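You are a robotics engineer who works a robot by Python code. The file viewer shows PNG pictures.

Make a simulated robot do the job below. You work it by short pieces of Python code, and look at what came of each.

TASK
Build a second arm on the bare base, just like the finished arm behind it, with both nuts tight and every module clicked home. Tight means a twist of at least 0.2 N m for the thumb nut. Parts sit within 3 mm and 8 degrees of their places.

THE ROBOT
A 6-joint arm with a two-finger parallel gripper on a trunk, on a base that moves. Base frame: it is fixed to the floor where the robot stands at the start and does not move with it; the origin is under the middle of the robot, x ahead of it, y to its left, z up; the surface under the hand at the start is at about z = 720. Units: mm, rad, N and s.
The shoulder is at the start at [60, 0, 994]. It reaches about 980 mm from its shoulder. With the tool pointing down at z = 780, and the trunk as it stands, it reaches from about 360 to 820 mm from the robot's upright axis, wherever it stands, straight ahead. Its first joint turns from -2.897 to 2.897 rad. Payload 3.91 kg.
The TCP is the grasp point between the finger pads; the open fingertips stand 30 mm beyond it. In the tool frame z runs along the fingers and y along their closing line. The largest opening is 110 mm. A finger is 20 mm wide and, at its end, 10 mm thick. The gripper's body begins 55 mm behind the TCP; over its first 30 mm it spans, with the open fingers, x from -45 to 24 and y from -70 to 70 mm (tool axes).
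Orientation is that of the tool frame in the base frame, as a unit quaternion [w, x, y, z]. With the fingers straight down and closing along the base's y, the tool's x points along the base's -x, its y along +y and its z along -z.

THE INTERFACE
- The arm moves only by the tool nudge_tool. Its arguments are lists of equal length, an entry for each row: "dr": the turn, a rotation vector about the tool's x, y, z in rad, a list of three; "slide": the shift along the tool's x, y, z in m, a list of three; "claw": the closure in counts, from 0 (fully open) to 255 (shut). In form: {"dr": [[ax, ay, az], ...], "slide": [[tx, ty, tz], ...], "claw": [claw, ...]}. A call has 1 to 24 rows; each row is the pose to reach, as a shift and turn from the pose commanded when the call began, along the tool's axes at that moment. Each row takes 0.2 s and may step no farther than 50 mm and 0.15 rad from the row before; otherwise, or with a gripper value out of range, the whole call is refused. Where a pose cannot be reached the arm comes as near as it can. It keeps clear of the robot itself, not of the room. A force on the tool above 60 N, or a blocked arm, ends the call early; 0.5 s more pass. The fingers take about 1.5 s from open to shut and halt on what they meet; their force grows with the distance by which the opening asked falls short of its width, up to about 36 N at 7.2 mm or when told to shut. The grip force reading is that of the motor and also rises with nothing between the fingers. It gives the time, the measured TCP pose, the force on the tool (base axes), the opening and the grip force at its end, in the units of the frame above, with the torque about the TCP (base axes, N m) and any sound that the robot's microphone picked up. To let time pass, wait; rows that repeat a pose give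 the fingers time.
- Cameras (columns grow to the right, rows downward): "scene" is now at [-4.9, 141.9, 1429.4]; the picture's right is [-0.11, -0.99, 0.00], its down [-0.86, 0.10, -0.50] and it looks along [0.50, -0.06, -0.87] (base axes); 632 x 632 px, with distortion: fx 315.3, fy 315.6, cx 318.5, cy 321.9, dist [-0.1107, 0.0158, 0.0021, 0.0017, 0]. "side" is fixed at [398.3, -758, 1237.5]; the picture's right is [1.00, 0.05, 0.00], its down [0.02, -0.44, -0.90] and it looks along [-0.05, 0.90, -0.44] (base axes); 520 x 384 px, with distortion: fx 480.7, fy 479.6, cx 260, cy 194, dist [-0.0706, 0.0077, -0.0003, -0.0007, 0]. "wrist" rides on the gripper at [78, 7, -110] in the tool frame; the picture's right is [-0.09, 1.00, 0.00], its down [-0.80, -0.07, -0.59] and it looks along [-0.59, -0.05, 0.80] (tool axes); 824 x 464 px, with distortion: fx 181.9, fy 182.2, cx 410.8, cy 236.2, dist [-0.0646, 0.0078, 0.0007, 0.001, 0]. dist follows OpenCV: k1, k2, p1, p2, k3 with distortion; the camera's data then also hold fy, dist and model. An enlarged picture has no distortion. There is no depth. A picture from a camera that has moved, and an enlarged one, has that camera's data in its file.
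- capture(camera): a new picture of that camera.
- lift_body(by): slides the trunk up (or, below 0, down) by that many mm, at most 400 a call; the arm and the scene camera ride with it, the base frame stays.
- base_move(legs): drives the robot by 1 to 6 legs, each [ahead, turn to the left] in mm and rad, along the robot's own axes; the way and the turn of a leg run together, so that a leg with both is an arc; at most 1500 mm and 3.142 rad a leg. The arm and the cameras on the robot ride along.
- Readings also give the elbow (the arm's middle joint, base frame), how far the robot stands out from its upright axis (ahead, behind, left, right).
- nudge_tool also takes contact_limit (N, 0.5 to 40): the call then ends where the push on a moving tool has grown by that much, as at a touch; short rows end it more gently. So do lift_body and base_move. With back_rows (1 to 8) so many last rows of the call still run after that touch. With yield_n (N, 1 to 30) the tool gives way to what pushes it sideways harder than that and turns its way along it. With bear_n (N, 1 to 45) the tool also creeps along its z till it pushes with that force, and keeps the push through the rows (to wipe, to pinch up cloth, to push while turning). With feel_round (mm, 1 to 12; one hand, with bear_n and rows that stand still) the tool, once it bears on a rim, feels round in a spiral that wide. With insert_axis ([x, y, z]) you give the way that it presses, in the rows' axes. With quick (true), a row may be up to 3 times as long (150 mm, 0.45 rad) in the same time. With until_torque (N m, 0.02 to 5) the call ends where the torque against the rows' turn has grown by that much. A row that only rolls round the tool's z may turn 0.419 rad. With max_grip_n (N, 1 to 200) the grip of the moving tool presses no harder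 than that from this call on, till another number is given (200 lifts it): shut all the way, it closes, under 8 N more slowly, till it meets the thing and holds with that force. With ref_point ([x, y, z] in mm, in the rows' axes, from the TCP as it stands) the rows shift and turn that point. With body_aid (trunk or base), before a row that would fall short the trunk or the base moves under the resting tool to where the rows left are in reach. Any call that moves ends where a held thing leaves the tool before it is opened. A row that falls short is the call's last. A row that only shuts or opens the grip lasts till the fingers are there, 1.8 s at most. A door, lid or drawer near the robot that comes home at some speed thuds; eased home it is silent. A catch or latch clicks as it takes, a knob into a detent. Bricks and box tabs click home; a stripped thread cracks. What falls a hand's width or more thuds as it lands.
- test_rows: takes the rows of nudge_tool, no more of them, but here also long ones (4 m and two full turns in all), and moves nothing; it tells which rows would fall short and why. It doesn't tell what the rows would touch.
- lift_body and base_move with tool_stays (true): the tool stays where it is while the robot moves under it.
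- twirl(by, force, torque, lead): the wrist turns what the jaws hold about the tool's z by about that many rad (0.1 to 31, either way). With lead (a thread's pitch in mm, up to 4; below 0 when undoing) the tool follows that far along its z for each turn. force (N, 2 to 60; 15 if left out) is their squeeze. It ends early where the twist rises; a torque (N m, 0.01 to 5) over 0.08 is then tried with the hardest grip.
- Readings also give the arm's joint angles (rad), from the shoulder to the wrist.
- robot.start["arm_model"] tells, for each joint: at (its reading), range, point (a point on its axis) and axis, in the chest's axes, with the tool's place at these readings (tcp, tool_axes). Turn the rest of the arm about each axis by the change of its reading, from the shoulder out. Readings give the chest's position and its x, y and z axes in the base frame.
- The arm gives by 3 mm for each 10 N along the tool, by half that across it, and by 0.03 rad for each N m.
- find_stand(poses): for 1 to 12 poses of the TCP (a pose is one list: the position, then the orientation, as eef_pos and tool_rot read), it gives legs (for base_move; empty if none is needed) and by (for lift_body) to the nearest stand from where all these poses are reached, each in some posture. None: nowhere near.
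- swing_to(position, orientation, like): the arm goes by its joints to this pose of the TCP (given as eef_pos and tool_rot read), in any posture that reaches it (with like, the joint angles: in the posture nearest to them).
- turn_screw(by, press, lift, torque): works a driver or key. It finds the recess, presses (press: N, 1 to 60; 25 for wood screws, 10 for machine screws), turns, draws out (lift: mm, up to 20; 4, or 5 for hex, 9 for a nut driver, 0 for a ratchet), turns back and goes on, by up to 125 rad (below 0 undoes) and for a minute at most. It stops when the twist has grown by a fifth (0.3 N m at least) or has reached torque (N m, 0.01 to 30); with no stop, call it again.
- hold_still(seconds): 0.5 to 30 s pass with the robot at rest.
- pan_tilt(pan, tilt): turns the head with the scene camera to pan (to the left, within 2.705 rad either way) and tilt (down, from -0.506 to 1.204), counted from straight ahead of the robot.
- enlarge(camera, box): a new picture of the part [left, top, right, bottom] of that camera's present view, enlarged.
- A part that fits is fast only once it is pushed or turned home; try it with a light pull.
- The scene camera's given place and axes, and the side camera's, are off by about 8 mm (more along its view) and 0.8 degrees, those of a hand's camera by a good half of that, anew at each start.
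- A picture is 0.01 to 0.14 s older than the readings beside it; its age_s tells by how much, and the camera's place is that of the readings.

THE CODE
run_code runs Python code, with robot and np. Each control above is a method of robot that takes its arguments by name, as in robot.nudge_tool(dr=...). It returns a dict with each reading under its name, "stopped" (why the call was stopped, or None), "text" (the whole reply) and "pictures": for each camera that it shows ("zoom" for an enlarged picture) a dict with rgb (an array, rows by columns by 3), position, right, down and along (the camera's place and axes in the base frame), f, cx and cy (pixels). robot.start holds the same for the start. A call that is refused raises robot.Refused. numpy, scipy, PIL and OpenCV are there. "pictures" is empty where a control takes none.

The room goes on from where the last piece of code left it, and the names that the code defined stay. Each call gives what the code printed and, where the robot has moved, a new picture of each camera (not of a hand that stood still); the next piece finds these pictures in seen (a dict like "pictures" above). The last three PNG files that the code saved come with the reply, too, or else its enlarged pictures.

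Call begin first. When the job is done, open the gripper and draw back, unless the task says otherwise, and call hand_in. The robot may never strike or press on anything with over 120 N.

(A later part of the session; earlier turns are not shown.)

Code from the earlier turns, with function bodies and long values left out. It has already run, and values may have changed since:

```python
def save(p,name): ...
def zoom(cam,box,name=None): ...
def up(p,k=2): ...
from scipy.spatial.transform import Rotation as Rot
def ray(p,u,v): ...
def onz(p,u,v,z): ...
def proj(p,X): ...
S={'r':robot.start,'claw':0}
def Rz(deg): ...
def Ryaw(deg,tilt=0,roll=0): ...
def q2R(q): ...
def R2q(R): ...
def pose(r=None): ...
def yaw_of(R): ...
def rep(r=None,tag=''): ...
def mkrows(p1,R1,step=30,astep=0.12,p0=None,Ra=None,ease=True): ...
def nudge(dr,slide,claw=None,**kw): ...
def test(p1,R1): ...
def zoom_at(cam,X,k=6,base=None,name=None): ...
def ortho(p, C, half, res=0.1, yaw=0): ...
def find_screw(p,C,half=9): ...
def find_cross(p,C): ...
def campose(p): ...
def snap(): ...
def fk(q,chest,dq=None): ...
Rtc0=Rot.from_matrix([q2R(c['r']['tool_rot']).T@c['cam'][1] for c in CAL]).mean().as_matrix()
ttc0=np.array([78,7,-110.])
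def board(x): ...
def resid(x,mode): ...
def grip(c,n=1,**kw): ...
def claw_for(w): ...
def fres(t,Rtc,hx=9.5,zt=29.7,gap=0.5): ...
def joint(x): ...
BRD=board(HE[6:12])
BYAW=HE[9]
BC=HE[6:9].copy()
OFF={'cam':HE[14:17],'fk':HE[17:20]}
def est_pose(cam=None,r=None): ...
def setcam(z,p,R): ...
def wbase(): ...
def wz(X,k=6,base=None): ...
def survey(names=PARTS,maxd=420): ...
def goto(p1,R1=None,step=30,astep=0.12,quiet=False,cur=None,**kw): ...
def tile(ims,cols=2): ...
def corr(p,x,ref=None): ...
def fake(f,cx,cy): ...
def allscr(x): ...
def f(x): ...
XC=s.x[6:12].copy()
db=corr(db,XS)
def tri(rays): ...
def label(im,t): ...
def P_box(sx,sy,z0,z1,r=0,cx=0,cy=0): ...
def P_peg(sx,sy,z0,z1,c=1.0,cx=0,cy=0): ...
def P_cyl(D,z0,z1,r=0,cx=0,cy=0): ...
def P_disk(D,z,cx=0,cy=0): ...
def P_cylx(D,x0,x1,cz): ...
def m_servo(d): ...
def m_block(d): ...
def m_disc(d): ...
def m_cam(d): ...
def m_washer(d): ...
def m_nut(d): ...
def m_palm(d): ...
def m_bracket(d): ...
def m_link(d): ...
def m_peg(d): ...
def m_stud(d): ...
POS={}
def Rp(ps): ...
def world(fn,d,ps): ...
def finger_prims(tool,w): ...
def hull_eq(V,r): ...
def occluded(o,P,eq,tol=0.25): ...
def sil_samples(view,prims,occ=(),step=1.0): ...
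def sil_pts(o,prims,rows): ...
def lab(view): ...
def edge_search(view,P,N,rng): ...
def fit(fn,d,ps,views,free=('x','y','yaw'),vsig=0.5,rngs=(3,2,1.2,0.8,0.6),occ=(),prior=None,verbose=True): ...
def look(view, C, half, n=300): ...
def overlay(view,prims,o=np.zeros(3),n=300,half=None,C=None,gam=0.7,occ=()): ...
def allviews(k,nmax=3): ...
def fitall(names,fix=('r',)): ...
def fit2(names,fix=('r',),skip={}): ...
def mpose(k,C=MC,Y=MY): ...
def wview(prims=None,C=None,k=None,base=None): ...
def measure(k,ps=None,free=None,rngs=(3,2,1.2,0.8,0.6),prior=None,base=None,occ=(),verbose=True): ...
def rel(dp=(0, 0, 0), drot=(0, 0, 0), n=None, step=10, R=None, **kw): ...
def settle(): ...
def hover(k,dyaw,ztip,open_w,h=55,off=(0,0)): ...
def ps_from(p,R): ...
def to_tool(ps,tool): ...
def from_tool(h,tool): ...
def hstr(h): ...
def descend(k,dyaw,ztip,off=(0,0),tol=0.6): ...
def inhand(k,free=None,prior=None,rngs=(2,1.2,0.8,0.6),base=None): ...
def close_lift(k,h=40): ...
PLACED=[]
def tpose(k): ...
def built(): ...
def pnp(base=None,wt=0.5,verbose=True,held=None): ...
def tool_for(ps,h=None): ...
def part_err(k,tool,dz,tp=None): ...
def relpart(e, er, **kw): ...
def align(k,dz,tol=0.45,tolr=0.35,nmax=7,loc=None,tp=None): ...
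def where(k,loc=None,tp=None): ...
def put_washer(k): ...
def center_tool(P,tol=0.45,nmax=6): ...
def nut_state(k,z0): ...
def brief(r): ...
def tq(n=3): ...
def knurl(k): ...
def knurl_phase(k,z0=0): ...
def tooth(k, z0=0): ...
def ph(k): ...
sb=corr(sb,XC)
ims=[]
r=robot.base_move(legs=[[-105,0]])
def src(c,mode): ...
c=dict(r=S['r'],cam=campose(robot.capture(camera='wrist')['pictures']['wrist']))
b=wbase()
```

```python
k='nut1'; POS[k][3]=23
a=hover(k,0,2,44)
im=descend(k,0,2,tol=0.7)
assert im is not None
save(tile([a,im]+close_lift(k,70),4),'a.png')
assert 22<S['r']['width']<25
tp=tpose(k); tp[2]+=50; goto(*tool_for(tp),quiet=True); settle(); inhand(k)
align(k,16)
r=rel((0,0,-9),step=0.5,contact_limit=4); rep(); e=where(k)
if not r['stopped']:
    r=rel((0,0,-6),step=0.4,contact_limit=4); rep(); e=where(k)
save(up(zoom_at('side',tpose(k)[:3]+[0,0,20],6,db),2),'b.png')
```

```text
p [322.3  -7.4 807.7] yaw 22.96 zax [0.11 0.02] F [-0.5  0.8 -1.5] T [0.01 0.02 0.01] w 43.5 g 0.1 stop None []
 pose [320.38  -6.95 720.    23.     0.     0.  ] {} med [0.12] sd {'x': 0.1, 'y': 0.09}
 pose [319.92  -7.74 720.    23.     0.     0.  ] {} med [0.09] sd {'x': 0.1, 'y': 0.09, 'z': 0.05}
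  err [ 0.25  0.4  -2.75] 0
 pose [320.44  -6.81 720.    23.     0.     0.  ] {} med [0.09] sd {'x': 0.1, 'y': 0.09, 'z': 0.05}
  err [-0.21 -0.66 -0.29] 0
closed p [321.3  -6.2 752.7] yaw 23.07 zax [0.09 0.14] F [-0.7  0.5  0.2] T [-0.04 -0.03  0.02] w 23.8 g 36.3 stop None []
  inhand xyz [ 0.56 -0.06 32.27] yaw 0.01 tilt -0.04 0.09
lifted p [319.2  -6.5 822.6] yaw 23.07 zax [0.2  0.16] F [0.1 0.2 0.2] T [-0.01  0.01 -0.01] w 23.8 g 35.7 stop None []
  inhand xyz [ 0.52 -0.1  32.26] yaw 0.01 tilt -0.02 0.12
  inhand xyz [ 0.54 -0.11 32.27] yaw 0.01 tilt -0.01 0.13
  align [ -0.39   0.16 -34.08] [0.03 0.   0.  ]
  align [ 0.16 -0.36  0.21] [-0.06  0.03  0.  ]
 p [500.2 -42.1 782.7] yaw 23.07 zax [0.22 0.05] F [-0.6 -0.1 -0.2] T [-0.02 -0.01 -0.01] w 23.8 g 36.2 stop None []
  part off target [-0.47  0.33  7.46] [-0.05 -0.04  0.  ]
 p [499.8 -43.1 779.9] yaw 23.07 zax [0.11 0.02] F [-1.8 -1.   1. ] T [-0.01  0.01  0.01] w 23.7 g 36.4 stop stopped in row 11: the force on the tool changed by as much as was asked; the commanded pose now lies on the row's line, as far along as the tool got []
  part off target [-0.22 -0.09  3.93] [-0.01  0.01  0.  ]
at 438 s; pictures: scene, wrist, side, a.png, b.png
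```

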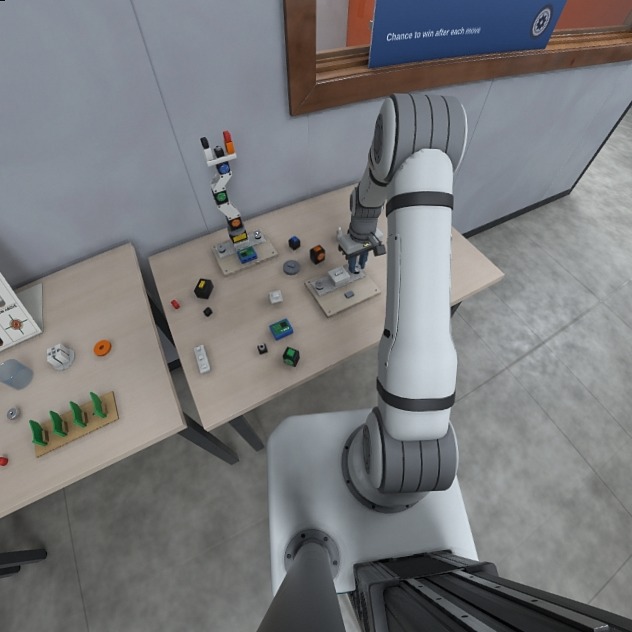

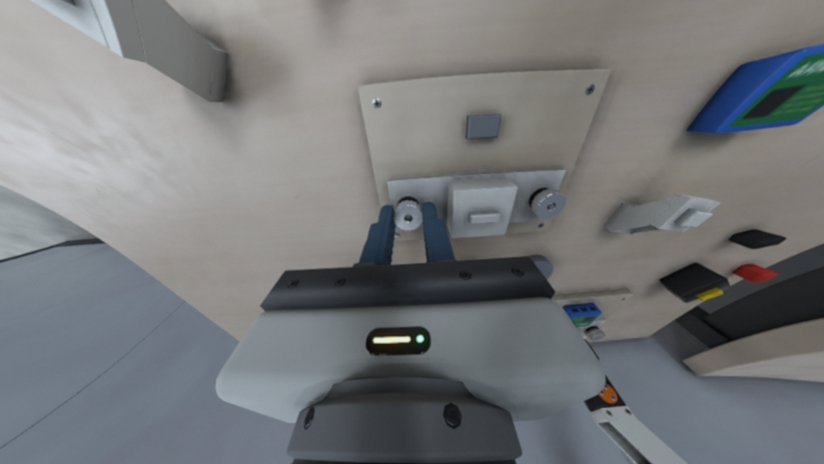

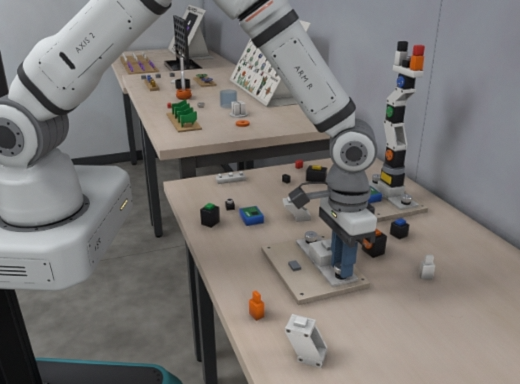

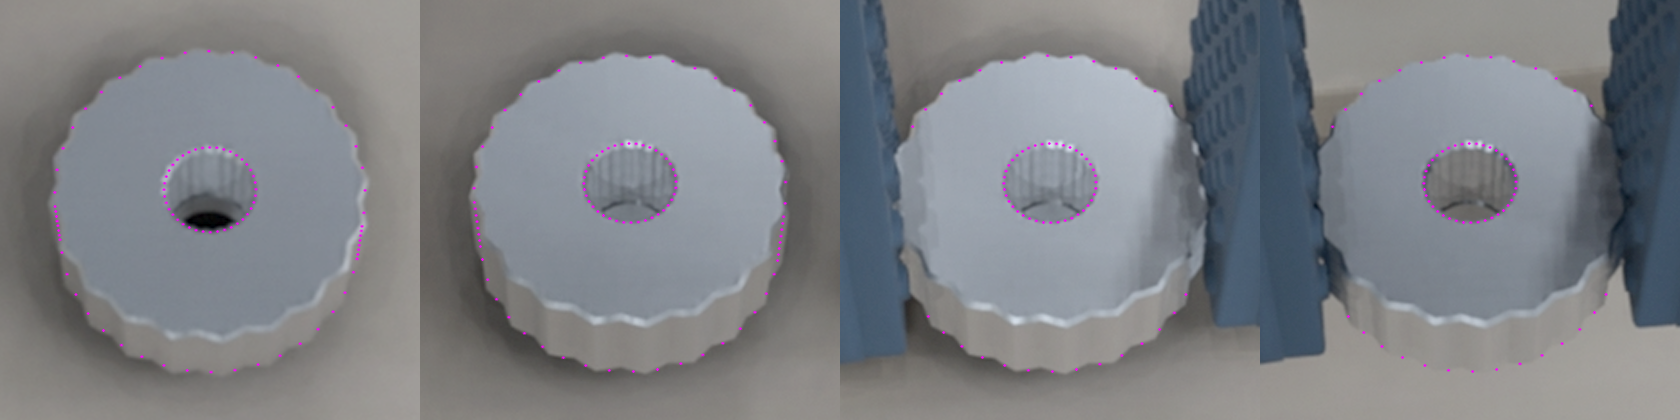

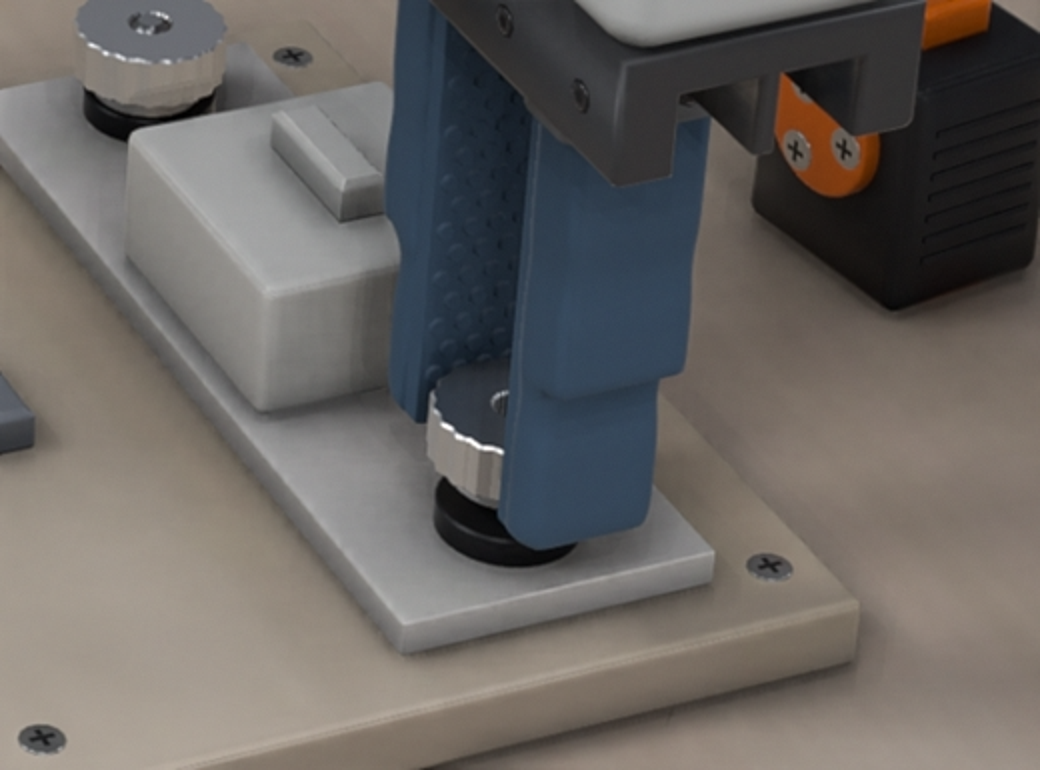

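```python
def noise(r): return [l for l in r['text'].split('\n') if not l.startswith(('clock','eef_pos','tool_rot','force','mean force','wrist_torque','width','grip_force','joint','elbow','trunk','robot x','stands','chest','head pan'))]
grip(claw_for(34))
z0,a=nut_state(k,4.0)
center_tool(tpose(k)[:3]+[0,0,z0+2+5])
grip(255); n=12
r=nudge([[0,0,2.6*(i+1)/n] for i in range(n)],[[0,0,0]]*n,bear_n=5); rep(); print(noise(r))
grip(claw_for(34))
n=8; nudge([[0,0,-2.6*(i+1)/n] for i in range(n)],[[0,0,0]]*n); rep()
z0,a=nut_state(k,3.7)
center_tool(tpose(k)[:3]+[0,0,z0+2+5])
r=robot.twirl(by=18,force=20,torque=0.3,lead=1.0); S['r']=r; print(noise(r),r['stopped'])
S['claw']=claw_for(r['width'])
p,R=est_pose(); goto(p,BYAW,astep=0.14,quiet=True)
z0,a=nut_state(k,0.9)
save(a,'a.png')
```

```text
nut off [-0.02  0.01  3.19]
  center [ 0.45 -0.51 -0.74] [-0.05  0.11  0.  ]
  center [ 0.43 -0.46 -0.76] [-0.05  0.11  0.  ]
  center [-0.42 -0.06 -0.38] [-0.03  0.11  0.  ]
 p [501.1 -43.9 777.6] yaw -125.90 zax [-0.05 -0.15] F [-2.  -3.5  4.7] T [-0.02  0.03  0.01] w 23.5 g 36.1 stop None []
[]
 p [502.3 -43.2 776.3] yaw 23.54 zax [0.09 0.14] F [ 0.2  0.2 -0.3] T [ 0.03 -0.01 -0.01] w 33.5 g 0.1 stop None []
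  nut off [-0.01  0.04  2.64]
  center [-0.49  0.04  1.24] [-0.16  0.07  0.  ]
  center [-0.77 -0.1   0.97] [-0.13  0.1   0.  ]
  center [-1.18  0.05  0.61] [-0.14  0.05  0.  ]
  center [-0.2  -0.52 -0.26] [-0.17  0.08  0.  ]
  center [0.06 0.46 0.14] [0.28 0.   0.  ]
  center [-0.    0.46  0.25] [0.28 0.   0.  ]
['fingers rolled: 17.994', 'strokes: 7'] None
  nut off [-0.01  0.   -0.18]
at 513 s; pictures: scene, wrist, side, a.png
```

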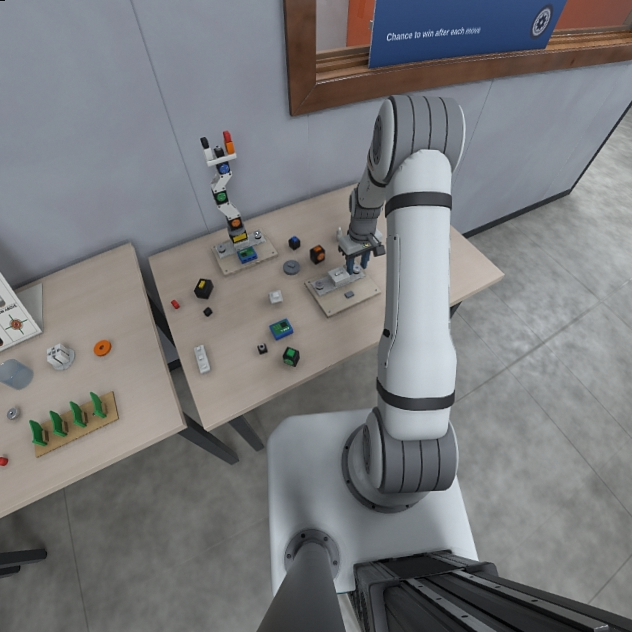

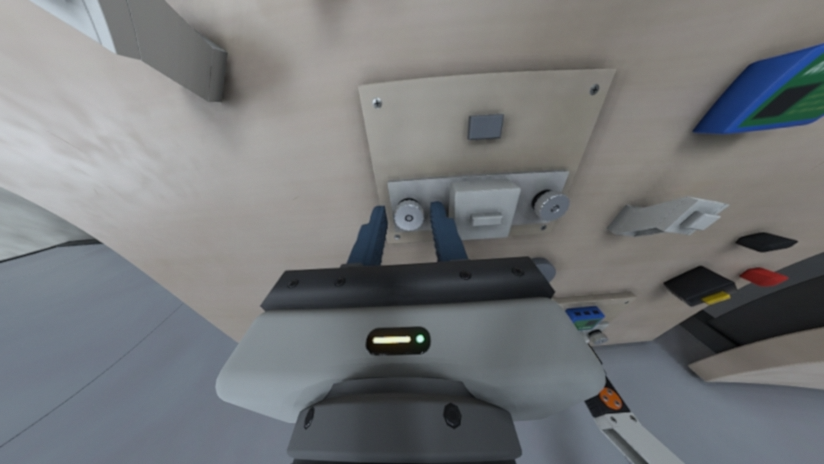

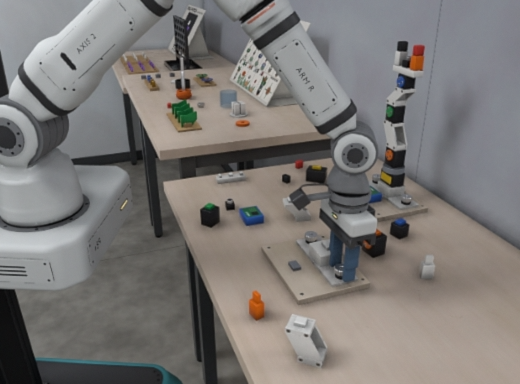

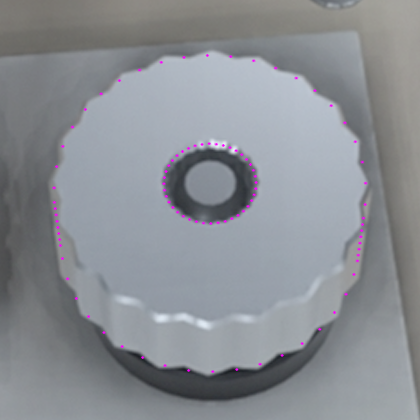

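```python
def strokes(k,y0,n,stopn=99):
    p,R=est_pose(); goto(p,y0,astep=0.14,quiet=True)
    center_tool(tpose(k)[:3]+[0,0,1.0+5],tol=0.6)
    grip(255); a0=ph(k); j0=S['r']['joint angles'][6]; c=0
    for i in range(n):
        r=nudge([[0,0,0.15]],[[0,0,0]]); a1=ph(k); j1=r['joint angles'][6]; d=(a0-a1+4)%18-4
        print(i,'hand %.1f'%np.degrees(j1-j0),'nut %.1f'%d,'Tz',r['wrist_torque'][2],r['force'],r['width'],r['stopped'],noise(r)); a0=a1; j0=j1
        c=c+1 if d<2 else 0
        if c>=stopn: break
    grip(claw_for(36)); return c
c=strokes(k,90,20,8)
p,R=est_pose(); goto(p,BYAW,astep=0.14,quiet=True); z0,a=nut_state(k,0); save(a,'a.png')
```

```text
center [-0.41 -0.1  -1.94] [-0.01  0.06  0.  ]
  center [-0.55 -0.23 -0.31] [0.1  0.02 0.  ]
0 hand 9.0 nut 10.0 Tz 0.06 [-1.2, 0.3, 1.1] 23.4 None []
1 hand 8.3 nut 8.9 Tz 0.01 [-0.2, -0.5, 0.9] 23.4 None []
2 hand 8.5 nut 7.8 Tz 0.02 [0.2, 0.3, 0.8] 23.4 None []
3 hand 8.7 nut 8.3 Tz 0.02 [0.3, -0.9, 1.0] 23.4 None []
4 hand 8.6 nut 8.9 Tz 0.0 [-0.6, -0.3, 0.4] 23.4 None []
5 hand 8.6 nut 8.6 Tz 0.04 [-0.9, -0.4, 0.6] 23.4 None []
6 hand 8.5 nut 8.6 Tz 0.01 [-1.1, 0.0, 0.7] 23.4 None []
7 hand 8.6 nut 8.6 Tz 0.01 [-0.7, -0.1, 0.4] 23.4 None []
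8 hand 8.6 nut 8.3 Tz 0.04 [-0.6, -0.5, 0.3] 23.4 None []
9 hand 8.6 nut 8.2 Tz 0.01 [-1.2, -0.6, 1.1] 23.4 None []
10 hand 8.5 nut 7.7 Tz 0.03 [0.0, -0.1, 1.4] 23.4 None []
11 hand 8.6 nut 8.6 Tz 0.05 [0.3, -0.2, -0.2] 23.4 None []
12 hand 8.6 nut 8.8 Tz 0.0 [-1.0, -0.4, 0.0] 23.4 None []
13 hand 8.5 nut 9.0 Tz 0.03 [-0.7, -1.1, -0.8] 23.4 None []
14 hand 8.5 nut 8.5 Tz 0.05 [-1.0, -0.5, 0.0] 23.4 None []
15 hand 8.7 nut 8.6 Tz 0.03 [-1.3, -0.5, 0.3] 23.4 None []
16 hand 8.5 nut 8.7 Tz 0.07 [-0.8, -0.4, 0.9] 23.4 None []
17 hand 8.5 nut 7.9 Tz 0.02 [-1.0, -0.6, -0.5] 23.4 None []
18 hand 8.6 nut 9.2 Tz 0.08 [-1.8, -0.3, 0.5] 23.4 None []
19 hand 8.8 nut 9.2 Tz 0.04 [-4.4, 0.2, 0.5] 23.4 None []
  nut off [-0.03 -0.02 -0.54]
at 531 s; pictures: scene, wrist, side, a.png
```

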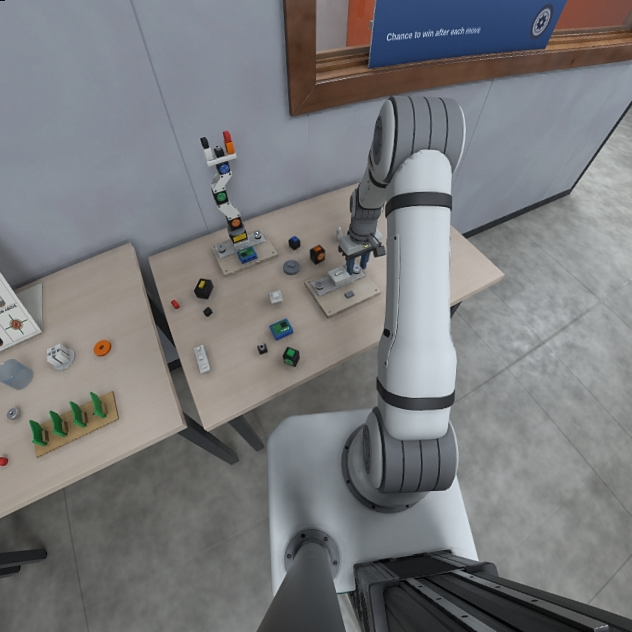

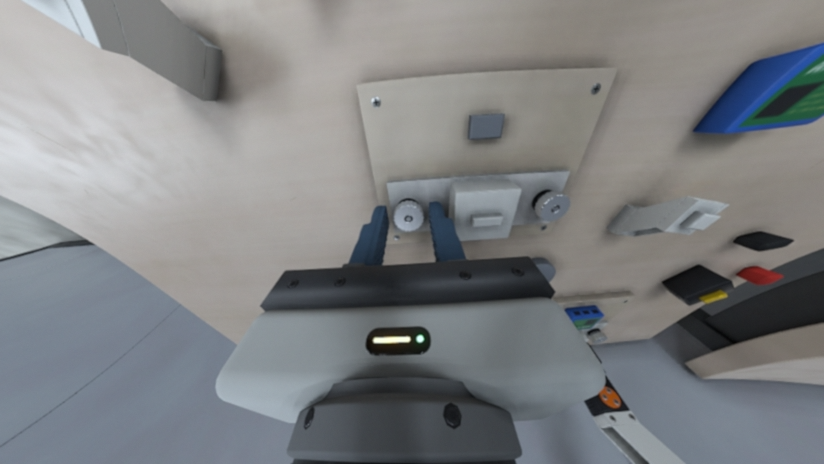

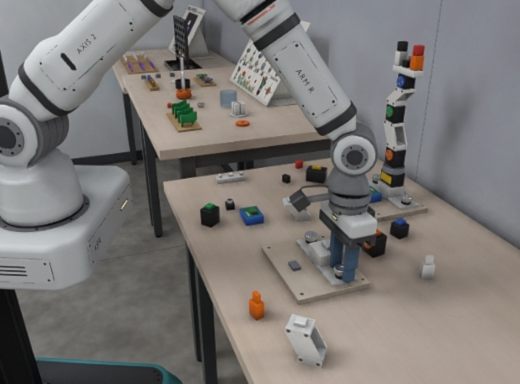

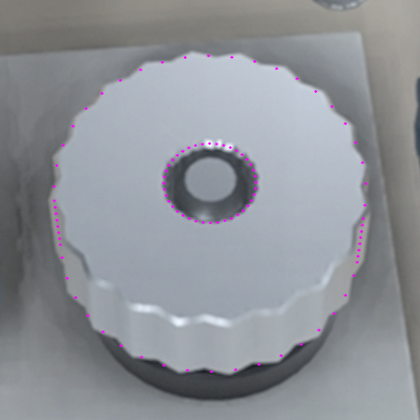

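```python
c=strokes(k,90,22,10)
p,R=est_pose(); goto(p,BYAW,astep=0.14,quiet=True); z0,a=nut_state(k,-0.7); save(a,'a.png')
```

```text
center [-0.62  0.51  0.72] [-0.11 -0.13 -0.  ]
  center [ 0.53 -0.22  0.26] [-0.08 -0.12 -0.  ]
0 hand 8.7 nut 8.1 Tz 0.09 [0.2, -0.3, 1.5] 23.6 None []
1 hand 8.4 nut 8.0 Tz 0.09 [-1.0, 0.6, 0.7] 23.6 None []
2 hand 8.6 nut 8.8 Tz 0.09 [0.1, -0.5, -0.3] 23.6 None []
3 hand 8.9 nut 8.5 Tz 0.07 [-2.1, 1.4, 0.3] 23.6 None []
4 hand 8.7 nut 8.8 Tz 0.04 [-1.2, -0.5, 0.4] 23.6 None []
5 hand 8.7 nut 8.5 Tz 0.12 [-0.9, 1.7, 0.4] 23.6 None []
6 hand 8.6 nut 8.5 Tz 0.13 [-0.5, -0.5, 0.0] 23.2 None []
7 hand 8.5 nut 8.2 Tz 0.12 [-1.0, -1.3, 0.2] 23.2 None []
8 hand 8.8 nut 8.6 Tz 0.18 [-1.2, -1.3, 0.7] 23.2 None []
9 hand 8.3 nut 6.1 Tz 0.16 [-0.7, 0.7, 0.4] 23.2 None []
10 hand 8.2 nut 7.6 Tz 0.15 [-1.2, 0.9, 0.1] 23.2 None []
11 hand 8.7 nut 4.0 Tz 0.16 [-0.6, -0.5, 0.5] 23.2 None []
12 hand 8.7 nut 3.4 Tz 0.13 [0.4, -0.7, 0.8] 23.2 None []
13 hand 8.7 nut 8.2 Tz 0.13 [-0.1, -1.2, -0.5] 23.2 None []
14 hand 8.7 nut 6.9 Tz 0.2 [1.7, 0.1, 0.3] 23.2 None []
15 hand 8.6 nut 7.8 Tz 0.21 [-0.3, -0.4, -0.6] 23.2 None []
16 hand 8.3 nut 6.0 Tz 0.23 [-1.3, -1.4, -0.6] 23.2 None []
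17 hand 8.9 nut 2.2 Tz 0.17 [-1.4, -1.2, 0.7] 23.2 None []
18 hand 8.8 nut 2.1 Tz 0.16 [-1.7, -0.1, 0.8] 23.2 None []
19 hand 7.6 nut 2.0 Tz 0.23 [-0.1, -0.8, 0.6] 23.2 None []
20 hand 8.6 nut -0.0 Tz 0.19 [-1.2, 0.0, 0.4] 23.7 None []
21 hand 8.6 nut 1.2 Tz 0.22 [-0.1, 0.1, 0.9] 23.6 None []
  nut off [-0.03 -0.03 -0.9 ]
at 551 s; pictures: scene, wrist, side, a.png
```

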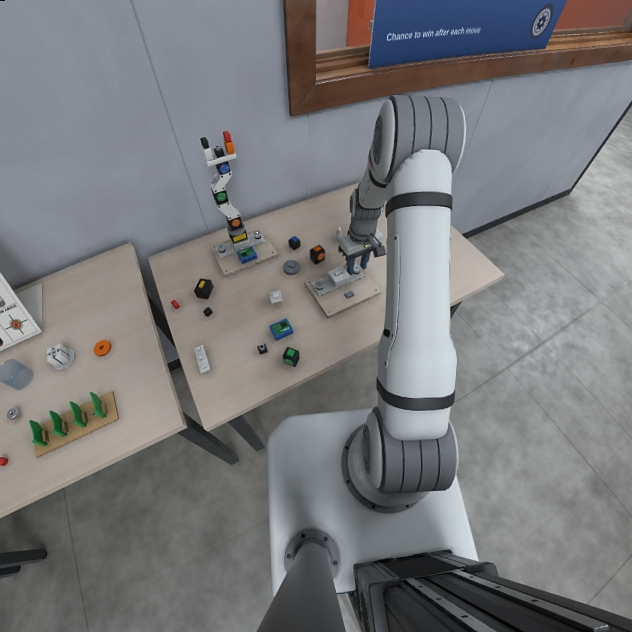

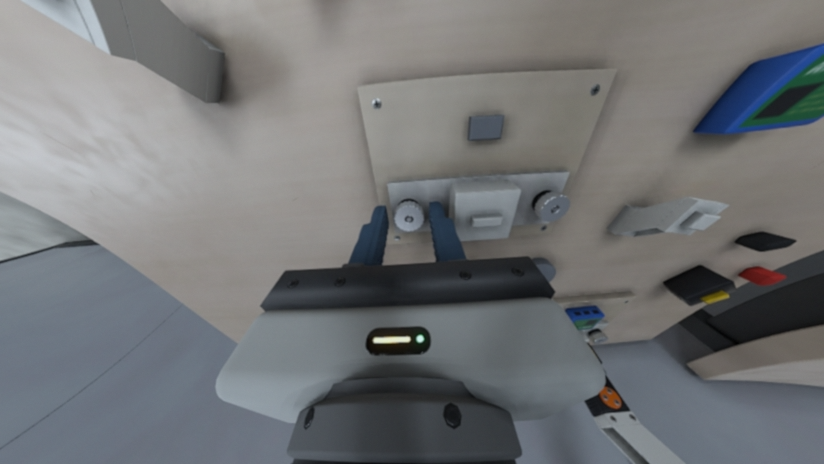

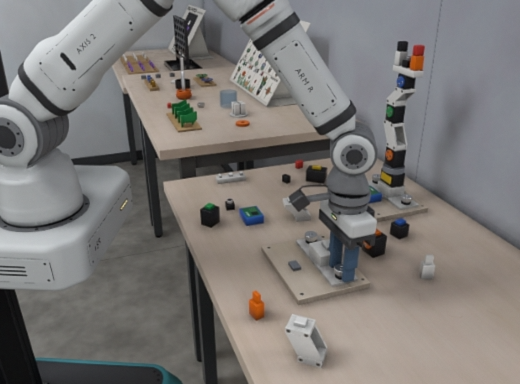

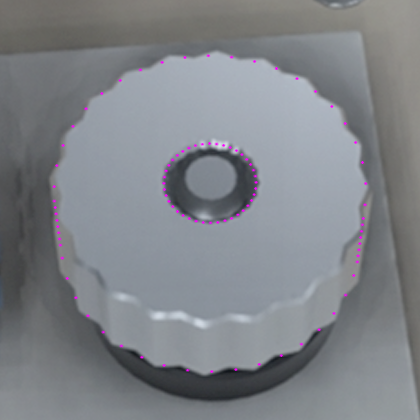

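```python
def strokes2(k,y0,n,step,ztip,**kw):
    p,R=est_pose(); goto(p,y0,astep=0.14,quiet=True)
    center_tool(tpose(k)[:3]+[0,0,ztip+5],tol=0.6)
    grip(255); a0=ph(k); j0=S['r']['joint angles'][6]; tot=0
    for i in range(n):
        r=nudge([[0,0,step]],[[0,0,0]],**kw); a1=ph(k); j1=r['joint angles'][6]; d=(a0-a1+2)%18-2; tot+=d
        print(i,'hand %.1f'%np.degrees(j1-j0),'nut %.1f'%d,'Tz',r['wrist_torque'][2],r['force'],r['width'],r['grip_force'],r['stopped'],noise(r)); a0=a1; j0=j1
    grip(claw_for(36)); print('total',tot); return tot
strokes2(k,90,12,0.27,-2.5)
save(np.zeros((8,8,3),np.uint8),'a.png')
```

```text
center [-0.14  0.32 -3.71] [0.1  0.07 0.  ]
  center [ 0.66 -0.2  -0.28] [0.1  0.08 0.  ]
  center [ 0.1  -0.1  -0.04] [0.07 0.06 0.  ]
0 hand 15.3 nut 0.6 Tz 0.12 [-0.8, 0.9, -0.1] 23.9 35.4 None []
1 hand 15.4 nut 0.8 Tz 0.2 [-1.3, 0.1, 0.8] 23.4 35.9 None []
2 hand 15.4 nut 0.6 Tz 0.21 [-0.5, 0.5, 0.1] 23.4 36.1 None []
3 hand 15.6 nut 1.3 Tz 0.17 [-0.6, -0.3, 1.1] 23.4 35.9 None []
4 hand 15.4 nut 0.7 Tz 0.13 [0.7, 0.0, 0.3] 23.4 35.7 None []
5 hand 15.4 nut -0.7 Tz 0.15 [2.0, -1.1, 1.2] 23.4 36.3 None []
6 hand 15.5 nut -0.6 Tz 0.16 [-0.5, 0.7, -0.8] 23.7 36.0 None []
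7 hand 15.6 nut 2.0 Tz 0.18 [-2.1, -0.5, 0.1] 23.1 36.3 None []
8 hand 15.5 nut 0.0 Tz 0.18 [-1.2, -4.1, 1.6] 23.1 35.9 None []
9 hand 15.4 nut -0.2 Tz 0.12 [-1.0, -2.0, 0.3] 23.1 35.8 None []
10 hand 15.7 nut 3.0 Tz 0.11 [-0.9, -0.9, 0.6] 23.1 36.1 None []
11 hand 15.3 nut -0.1 Tz 0.14 [-1.0, -0.3, 0.9] 23.1 36.2 None []
total 7.267431830421421
at 564 s; pictures: scene, wrist, side, a.png
```

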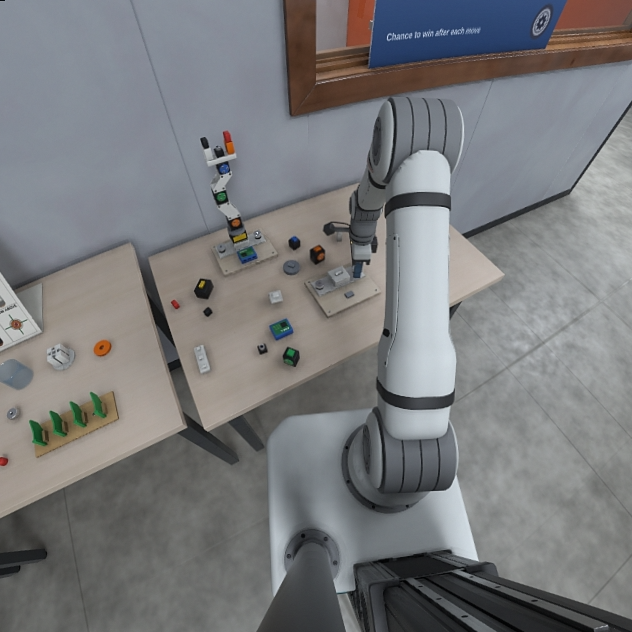

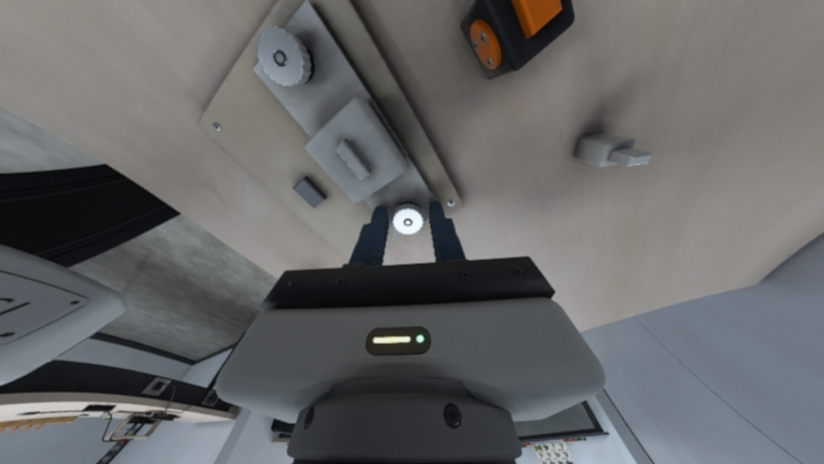

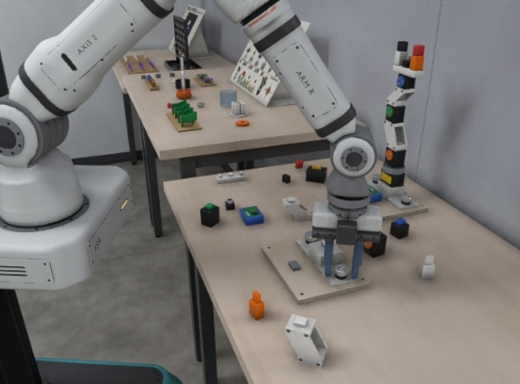

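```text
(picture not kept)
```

```python
def strokes3(k,y0,n,step,ztip,lims=None):
    p,R=est_pose(); goto(p,y0,astep=0.14,quiet=True)
    center_tool(tpose(k)[:3]+[0,0,ztip+5],tol=0.5)
    grip(255); a0=ph(k); j0=S['r']['joint angles'][6]; tot=0
    for i in range(n):
        kw={}
        if lims: kw=dict(until_torque=lims[i]); grip(claw_for(30)); grip(255)
        r=nudge([[0,0,step*(j+1)] for j in range(16)],[[0,0,0]]*16,**kw); a1=ph(k); j1=r['joint angles'][6]; d=(a0-a1+2)%18-2; tot+=d
        print(i,kw,'hand %.1f'%np.degrees(j1-j0),'nut %.1f'%d,'Tz',r['wrist_torque'][2],r['force'],r['width'],(r['stopped'] or '')[:40],noise(r)[1:]); a0=a1; j0=j1
    grip(claw_for(36)); print('total',tot); return tot
strokes3(k,90,5,0.04,0.5)
strokes3(k,90,5,0.04,0.5,lims=[0.22,0.24,0.26,0.28,0.30])
save(np.zeros((8,8,3),np.uint8),'a.png')
```

```text
center [-0.5   1.61  1.75] [-1.07  0.04  0.  ]
  center [1.1  0.4  0.97] [-0.51 -0.06 -0.  ]
  center [0.8  0.59 0.1 ] [-0.51 -0.02 -0.  ]
  center [0.85 0.58 0.13] [-0.5  -0.01 -0.  ]
  center [0.19 0.86 0.12] [-0.54 -0.06 -0.  ]
  center [0.24 0.82 0.14] [-0.54 -0.06 -0.  ]
0 {} hand 0.2 nut 0.5 Tz 0.15 [0.7, 7.9, -0.5] 23.6  []
1 {} hand -0.1 nut 0.6 Tz 0.17 [0.0, 10.3, 0.4] 23.6  []
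2 {} hand -0.2 nut 0.8 Tz 0.14 [-0.2, 14.9, 0.2] 23.6  []
3 {} hand -0.3 nut 0.1 Tz 0.17 [0.5, 16.1, -0.3] 23.7  []
4 {} hand -0.2 nut 0.3 Tz 0.21 [0.3, 19.4, 1.1] 23.8  []
total 2.267021093597447
  center [1.23 0.57 1.73] [-5.37  1.4   0.  ]
  center [2.44 0.73 1.06] [-5.35  1.39  0.  ]
  center [2.63 1.69 0.69] [-4.84  1.24  0.  ]
  center [2.66 1.72 1.27] [-4.81  1.21  0.  ]
  center [2.89 2.36 1.67] [-4.35  1.16  0.  ]
  center [2.93 2.53 1.55] [-4.32  1.12  0.  ]
0 {'until_torque': 0.22} hand 0.0 nut 0.5 Tz 0.2 [0.7, 16.5, 0.4] 23.9  []
1 {'until_torque': 0.24} hand 0.0 nut -0.1 Tz 0.21 [4.3, 20.2, -0.3] 24.3  []
2 {'until_torque': 0.26} hand 0.7 nut -0.2 Tz 0.01 [-1.2, 5.5, 0.6] 24.3 stopped in row 3: the torque grew by the ['stopped in row 3: the torque grew by the amount asked; the commanded pose is now the measured one']
3 {'until_torque': 0.28} hand -0.1 nut -0.4 Tz 0.3 [3.0, 8.3, 1.2] 24.6  []
4 {'until_torque': 0.3} hand -0.1 nut -0.1 Tz -0.01 [0.3, 4.5, 0.3] 24.4 stopped in row 3: the torque grew by the ['stopped in row 3: the torque grew by the amount asked; the commanded pose is now the measured one']
total -0.13596796283451207
at 592 s; pictures: scene, wrist, side, a.png
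```

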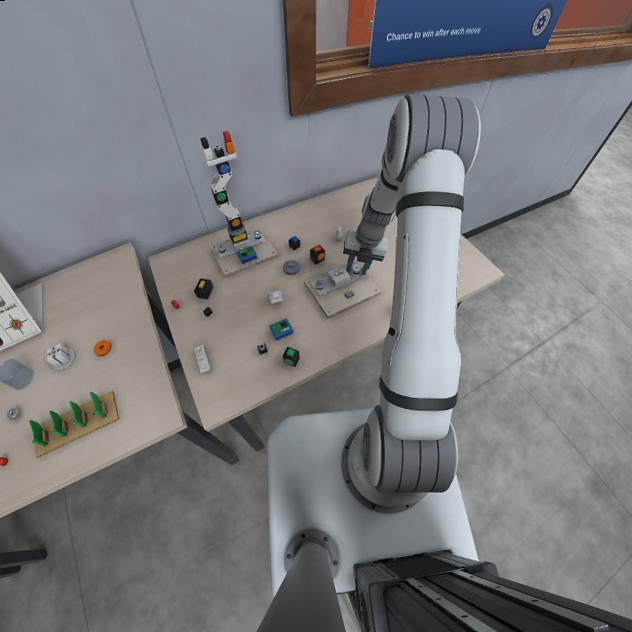

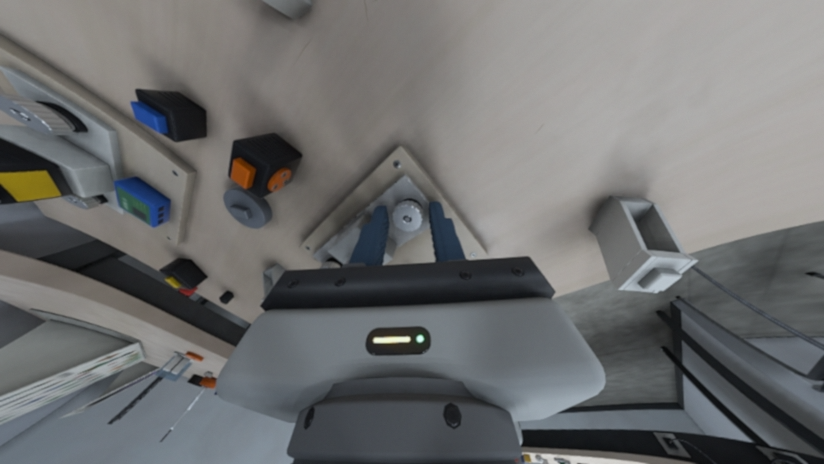

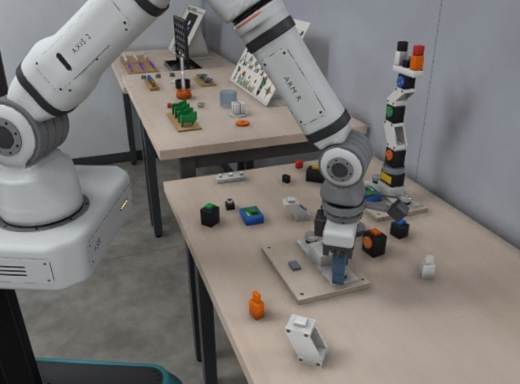

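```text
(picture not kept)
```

```python
print(S['r']['joint angles']); rep()
r=rel((0,0,35),step=5,contact_limit=8); rep()
def goto(p1,R1=None,step=30,astep=0.12,quiet=False,**kw):
    if R1 is None: R1=pose()[1]
    if np.isscalar(R1): R1=Ryaw(R1)
    p1=np.array(p1,float)
    for _ in range(8):
        p0,Ra=est_pose(); q=S['r']['joint angles']; sh=np.array(S['r']['chest position'])[:2]+[60,0]
        az=lambda p:np.arctan2(p[1]-sh[1],p[0]-sh[0])
        dy=np.radians((yaw_of(R1)-yaw_of(Ra)+180)%360-180)
        if Ra[2,2]<-0.9 and R1[2,2]<-0.9:
            j7=q[6]-dy+az(p1)-az(p0)
            if abs(j7)>np.pi: dy+=2*np.pi*np.sign(j7); j7-=2*np.pi*np.sign(j7)
            assert abs(j7)<2.97,('wrist range',j7)
        else: dy=0
        if abs(dy)>2.4:   # go half the way first
            h=1.2*np.sign(dy); f=h/dy; pm=p0+(p1-p0)*f; Rm=Rz(np.degrees(h))@Ra; last=False
        else: pm,Rm,last=p1,R1,True
        d,rv,n=mkrows(pm,Rm,step,astep,p0,Ra); m=min(n,24)
        r=nudge([rv*(i+1)/n for i in range(m)],[d*(i+1)/n for i in range(m)],**kw)
        if r['stopped'] or (m==n and last): break
    if not quiet or r['stopped']: rep(r)
    if noise(r) and not r['stopped']: print(noise(r))
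    return r
n=8; nudge([[0,0,-1.5*(i+1)/n] for i in range(n)],[[0,0,0]]*n); rep()
goto(tpose(k)[:3]+[0,0,75],BYAW); print(S['r']['joint angles'])
z0,a=nut_state(k,-0.7)
tool=pnp(); b=setcam(wbase(),*tool)
ps,v,im=measure('bracket',tpose('bracket'),free=['x','y','z','yaw'],base=b,rngs=(1.5,1,0.6)); print(Rz(BYAW).T@(ps[:3]-BC))
save(up(v,1.5),'a.png')
```

```text
[0.134, 0.749, 0.0, 1.806, 0.253, 0.571, 3.03]
 p [497.1 -45.  771.4] yaw 166.47 zax [2.71 7.39] F [-0.4  0.1  3.6] T [-0.04  0.06  0.  ] w 35.1 g 0.1 stop None []
 p [496.9 -46.9 806. ] yaw 166.90 zax [3.14 8.38] F [0.1 0.3 0.2] T [ 0.01 -0.02  0.02] w 35.3 g 0.0 stop None []
 p [497.2 -45.8 807.4] yaw -107.27 zax [2.84 7.91] F [ 0.3  0.3 -0.7] T [0.02 0.   0.03] w 35.3 g 0.1 stop None []
 p [501.3 -43.4 817.2] yaw 23.32 zax [-0.11 -0.02] F [0.8 1.  0. ] T [0.   0.01 0.01] w 35.3 g 0.1 stop None []
[0.077, 0.677, 0.0, 1.765, -0.002, 0.7, -0.483]
  nut off [ 0.    0.06 -0.68]
  pnp [0, 1, 2, 3] [ 0.33  1.03  0.53 -0.22 -0.07 -0.16] [-0.11 -0.12 -0.01  0.19  0.06 -0.09  0.03  0.03]
 pose [477.21  14.57 731.94  23.35   0.     0.  ] {} med [0.15] sd {'x': 0.07, 'y': 0.08, 'z': 0.15, 'yaw': 0.08}
[24.17 -0.3  -0.18]
at 601 s; pictures: scene, wrist, side, a.png
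```

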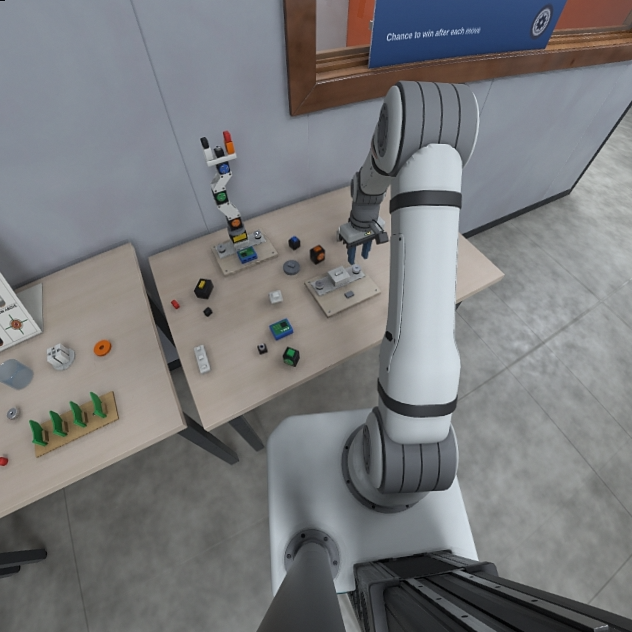

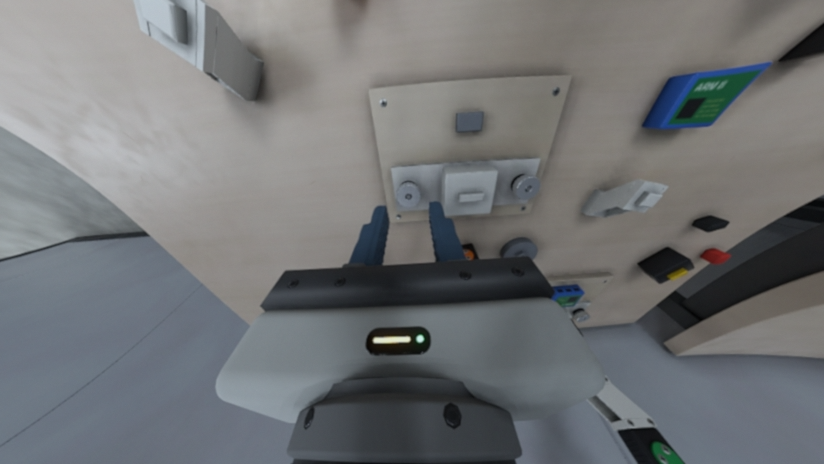

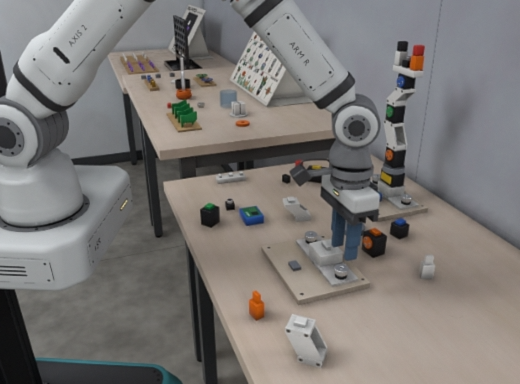

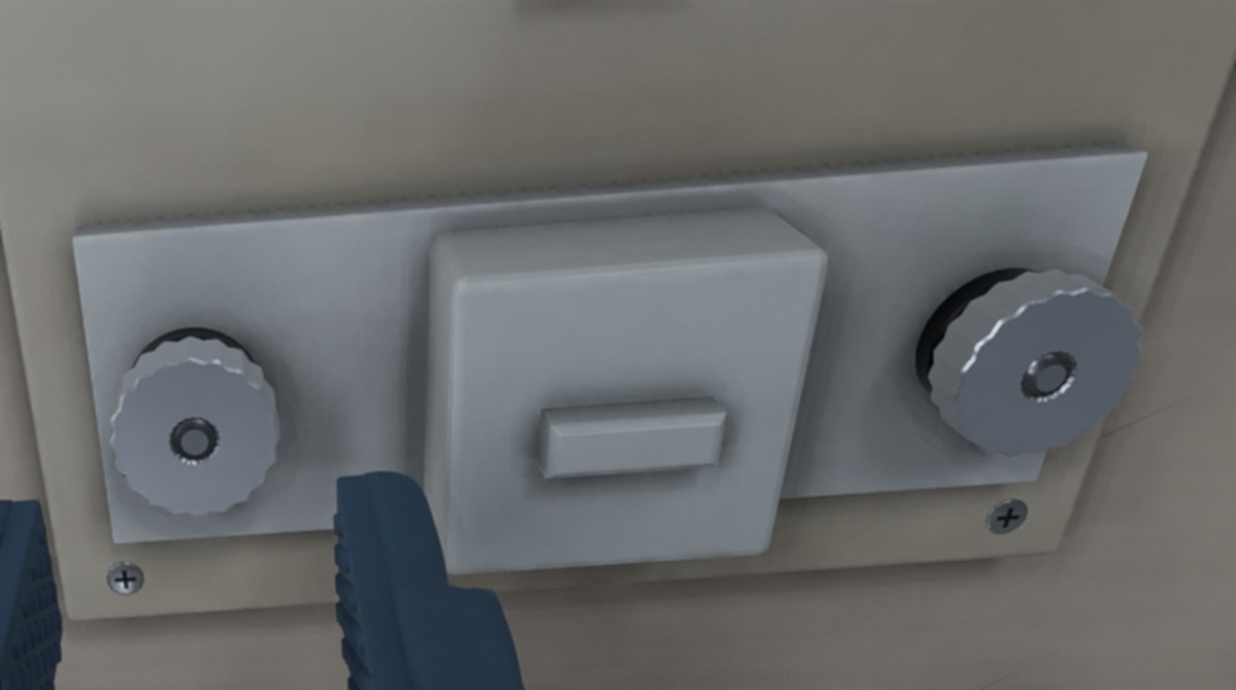

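```python
def strokes3(k,y0,n,step,ztip,lims=None):
    p,R=est_pose(); goto(p,y0,astep=0.14,quiet=True)
    center_tool(tpose(k)[:3]+[0,0,ztip+5],tol=0.5)
    grip(255); a0=ph(k); j0=S['r']['joint angles'][6]; tot=0
    for i in range(n):
        kw={}
        if S['r']['joint angles'][6]+16*step>2.8: break
        if lims: kw=dict(until_torque=lims[i]); grip(claw_for(30)); grip(255)
        r=nudge([[0,0,step*(j+1)] for j in range(16)],[[0,0,0]]*16,**kw); a1=ph(k); j1=r['joint angles'][6]; d=(a0-a1+2)%18-2; tot+=d
        print(i,kw,'hand %.1f'%np.degrees(j1-j0),'nut %.1f'%d,'Tz',r['wrist_torque'][2],r['force'],r['width'],noise(r)); a0=a1; j0=j1
        if np.linalg.norm(r['force'])>9: break
    grip(claw_for(36)); print('total',tot); return tot
goto(tpose(k)[:3]+[0,0,36],90,step=10,contact_limit=6)
strokes3(k,90,5,0.04,0.5)
strokes3(k,90,5,0.04,0.5,lims=[0.22,0.24,0.26,0.28,0.30])
save(np.zeros((8,8,3),np.uint8),'a.png')
```

```text
p [500.9 -41.4 778. ] yaw 89.92 zax [0.   0.16] F [0.8 0.3 0.3] T [0.02 0.01 0.02] w 35.3 g 0.0 stop None []
  center [ 0.16 -1.39 -5.09] [0.05 0.05 0.  ]
  center [-0.64  0.65 -1.27] [0.02 0.01 0.  ]
  center [ 0.41 -0.09 -0.13] [0.02 0.03 0.  ]
0 {} hand 36.3 nut 2.4 Tz 0.11 [-1.1, 0.3, 1.7] 24.0 []
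1 {} hand 36.9 nut 2.8 Tz 0.21 [-0.5, 0.0, 0.9] 23.6 []
2 {} hand 36.3 nut 1.5 Tz 0.21 [0.0, -0.3, 1.3] 23.7 []
3 {} hand 37.1 nut -0.2 Tz 0.12 [0.1, -0.2, -0.3] 23.5 []
4 {} hand 36.6 nut 4.9 Tz 0.15 [-0.8, -0.4, 0.4] 23.5 []
total 11.405746020501315
  center [ 0.48 -0.27  0.31] [-0.15 -0.1  -0.  ]
  center [ 0.26 -0.44  0.36] [-0.13 -0.08 -0.  ]
  center [ 0.26 -0.42  0.44] [-0.15 -0.1  -0.  ]
0 {'until_torque': 0.22} hand 10.7 nut 0.6 Tz -0.1 [-0.2, -0.1, 0.3] 23.6 ['stopped in row 6: the torque grew by the amount asked; the commanded pose is now the measured one']
1 {'until_torque': 0.24} hand 2.0 nut 0.3 Tz -0.07 [-0.3, 0.9, 1.8] 23.6 ['stopped in row 3: the torque grew by the amount asked; the commanded pose is now the measured one']
2 {'until_torque': 0.26} hand 1.6 nut -0.3 Tz -0.05 [0.0, 0.4, 0.6] 23.6 ['stopped in row 3: the torque grew by the amount asked; the commanded pose is now the measured one']
3 {'until_torque': 0.28} hand 1.3 nut -0.7 Tz -0.13 [-0.6, 0.6, -0.4] 23.5 ['stopped in row 3: the torque grew by the amount asked; the commanded pose is now the measured one']
4 {'until_torque': 0.3} hand 36.3 nut 3.5 Tz 0.21 [0.6, 0.6, 2.2] 23.9 []
total 3.4315479559471798
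at 648 s; pictures: scene, wrist, side, a.png
```

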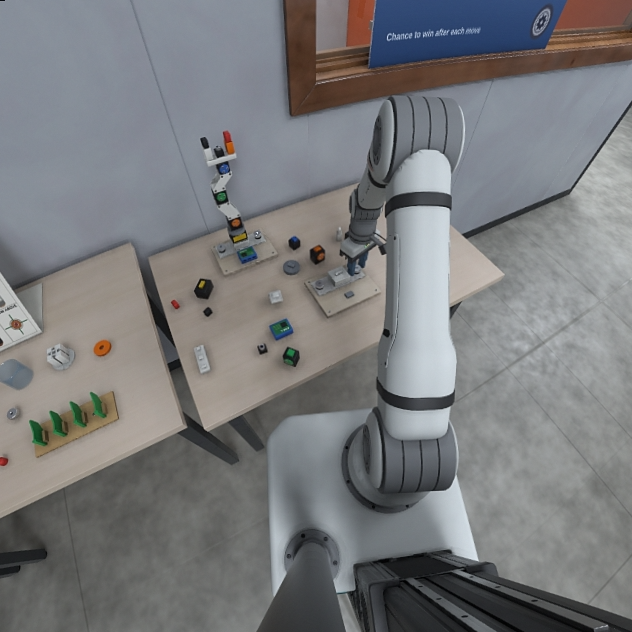

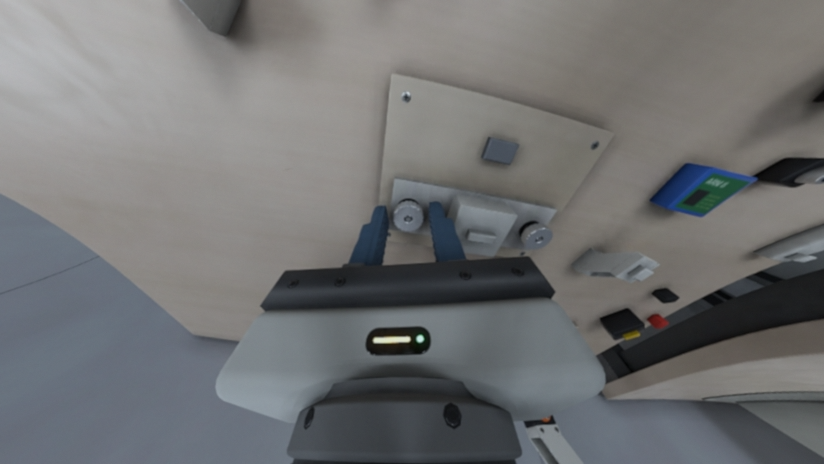

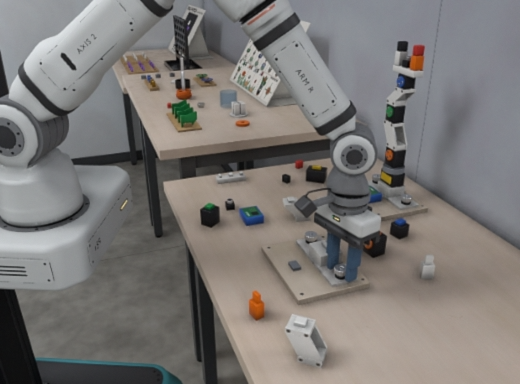

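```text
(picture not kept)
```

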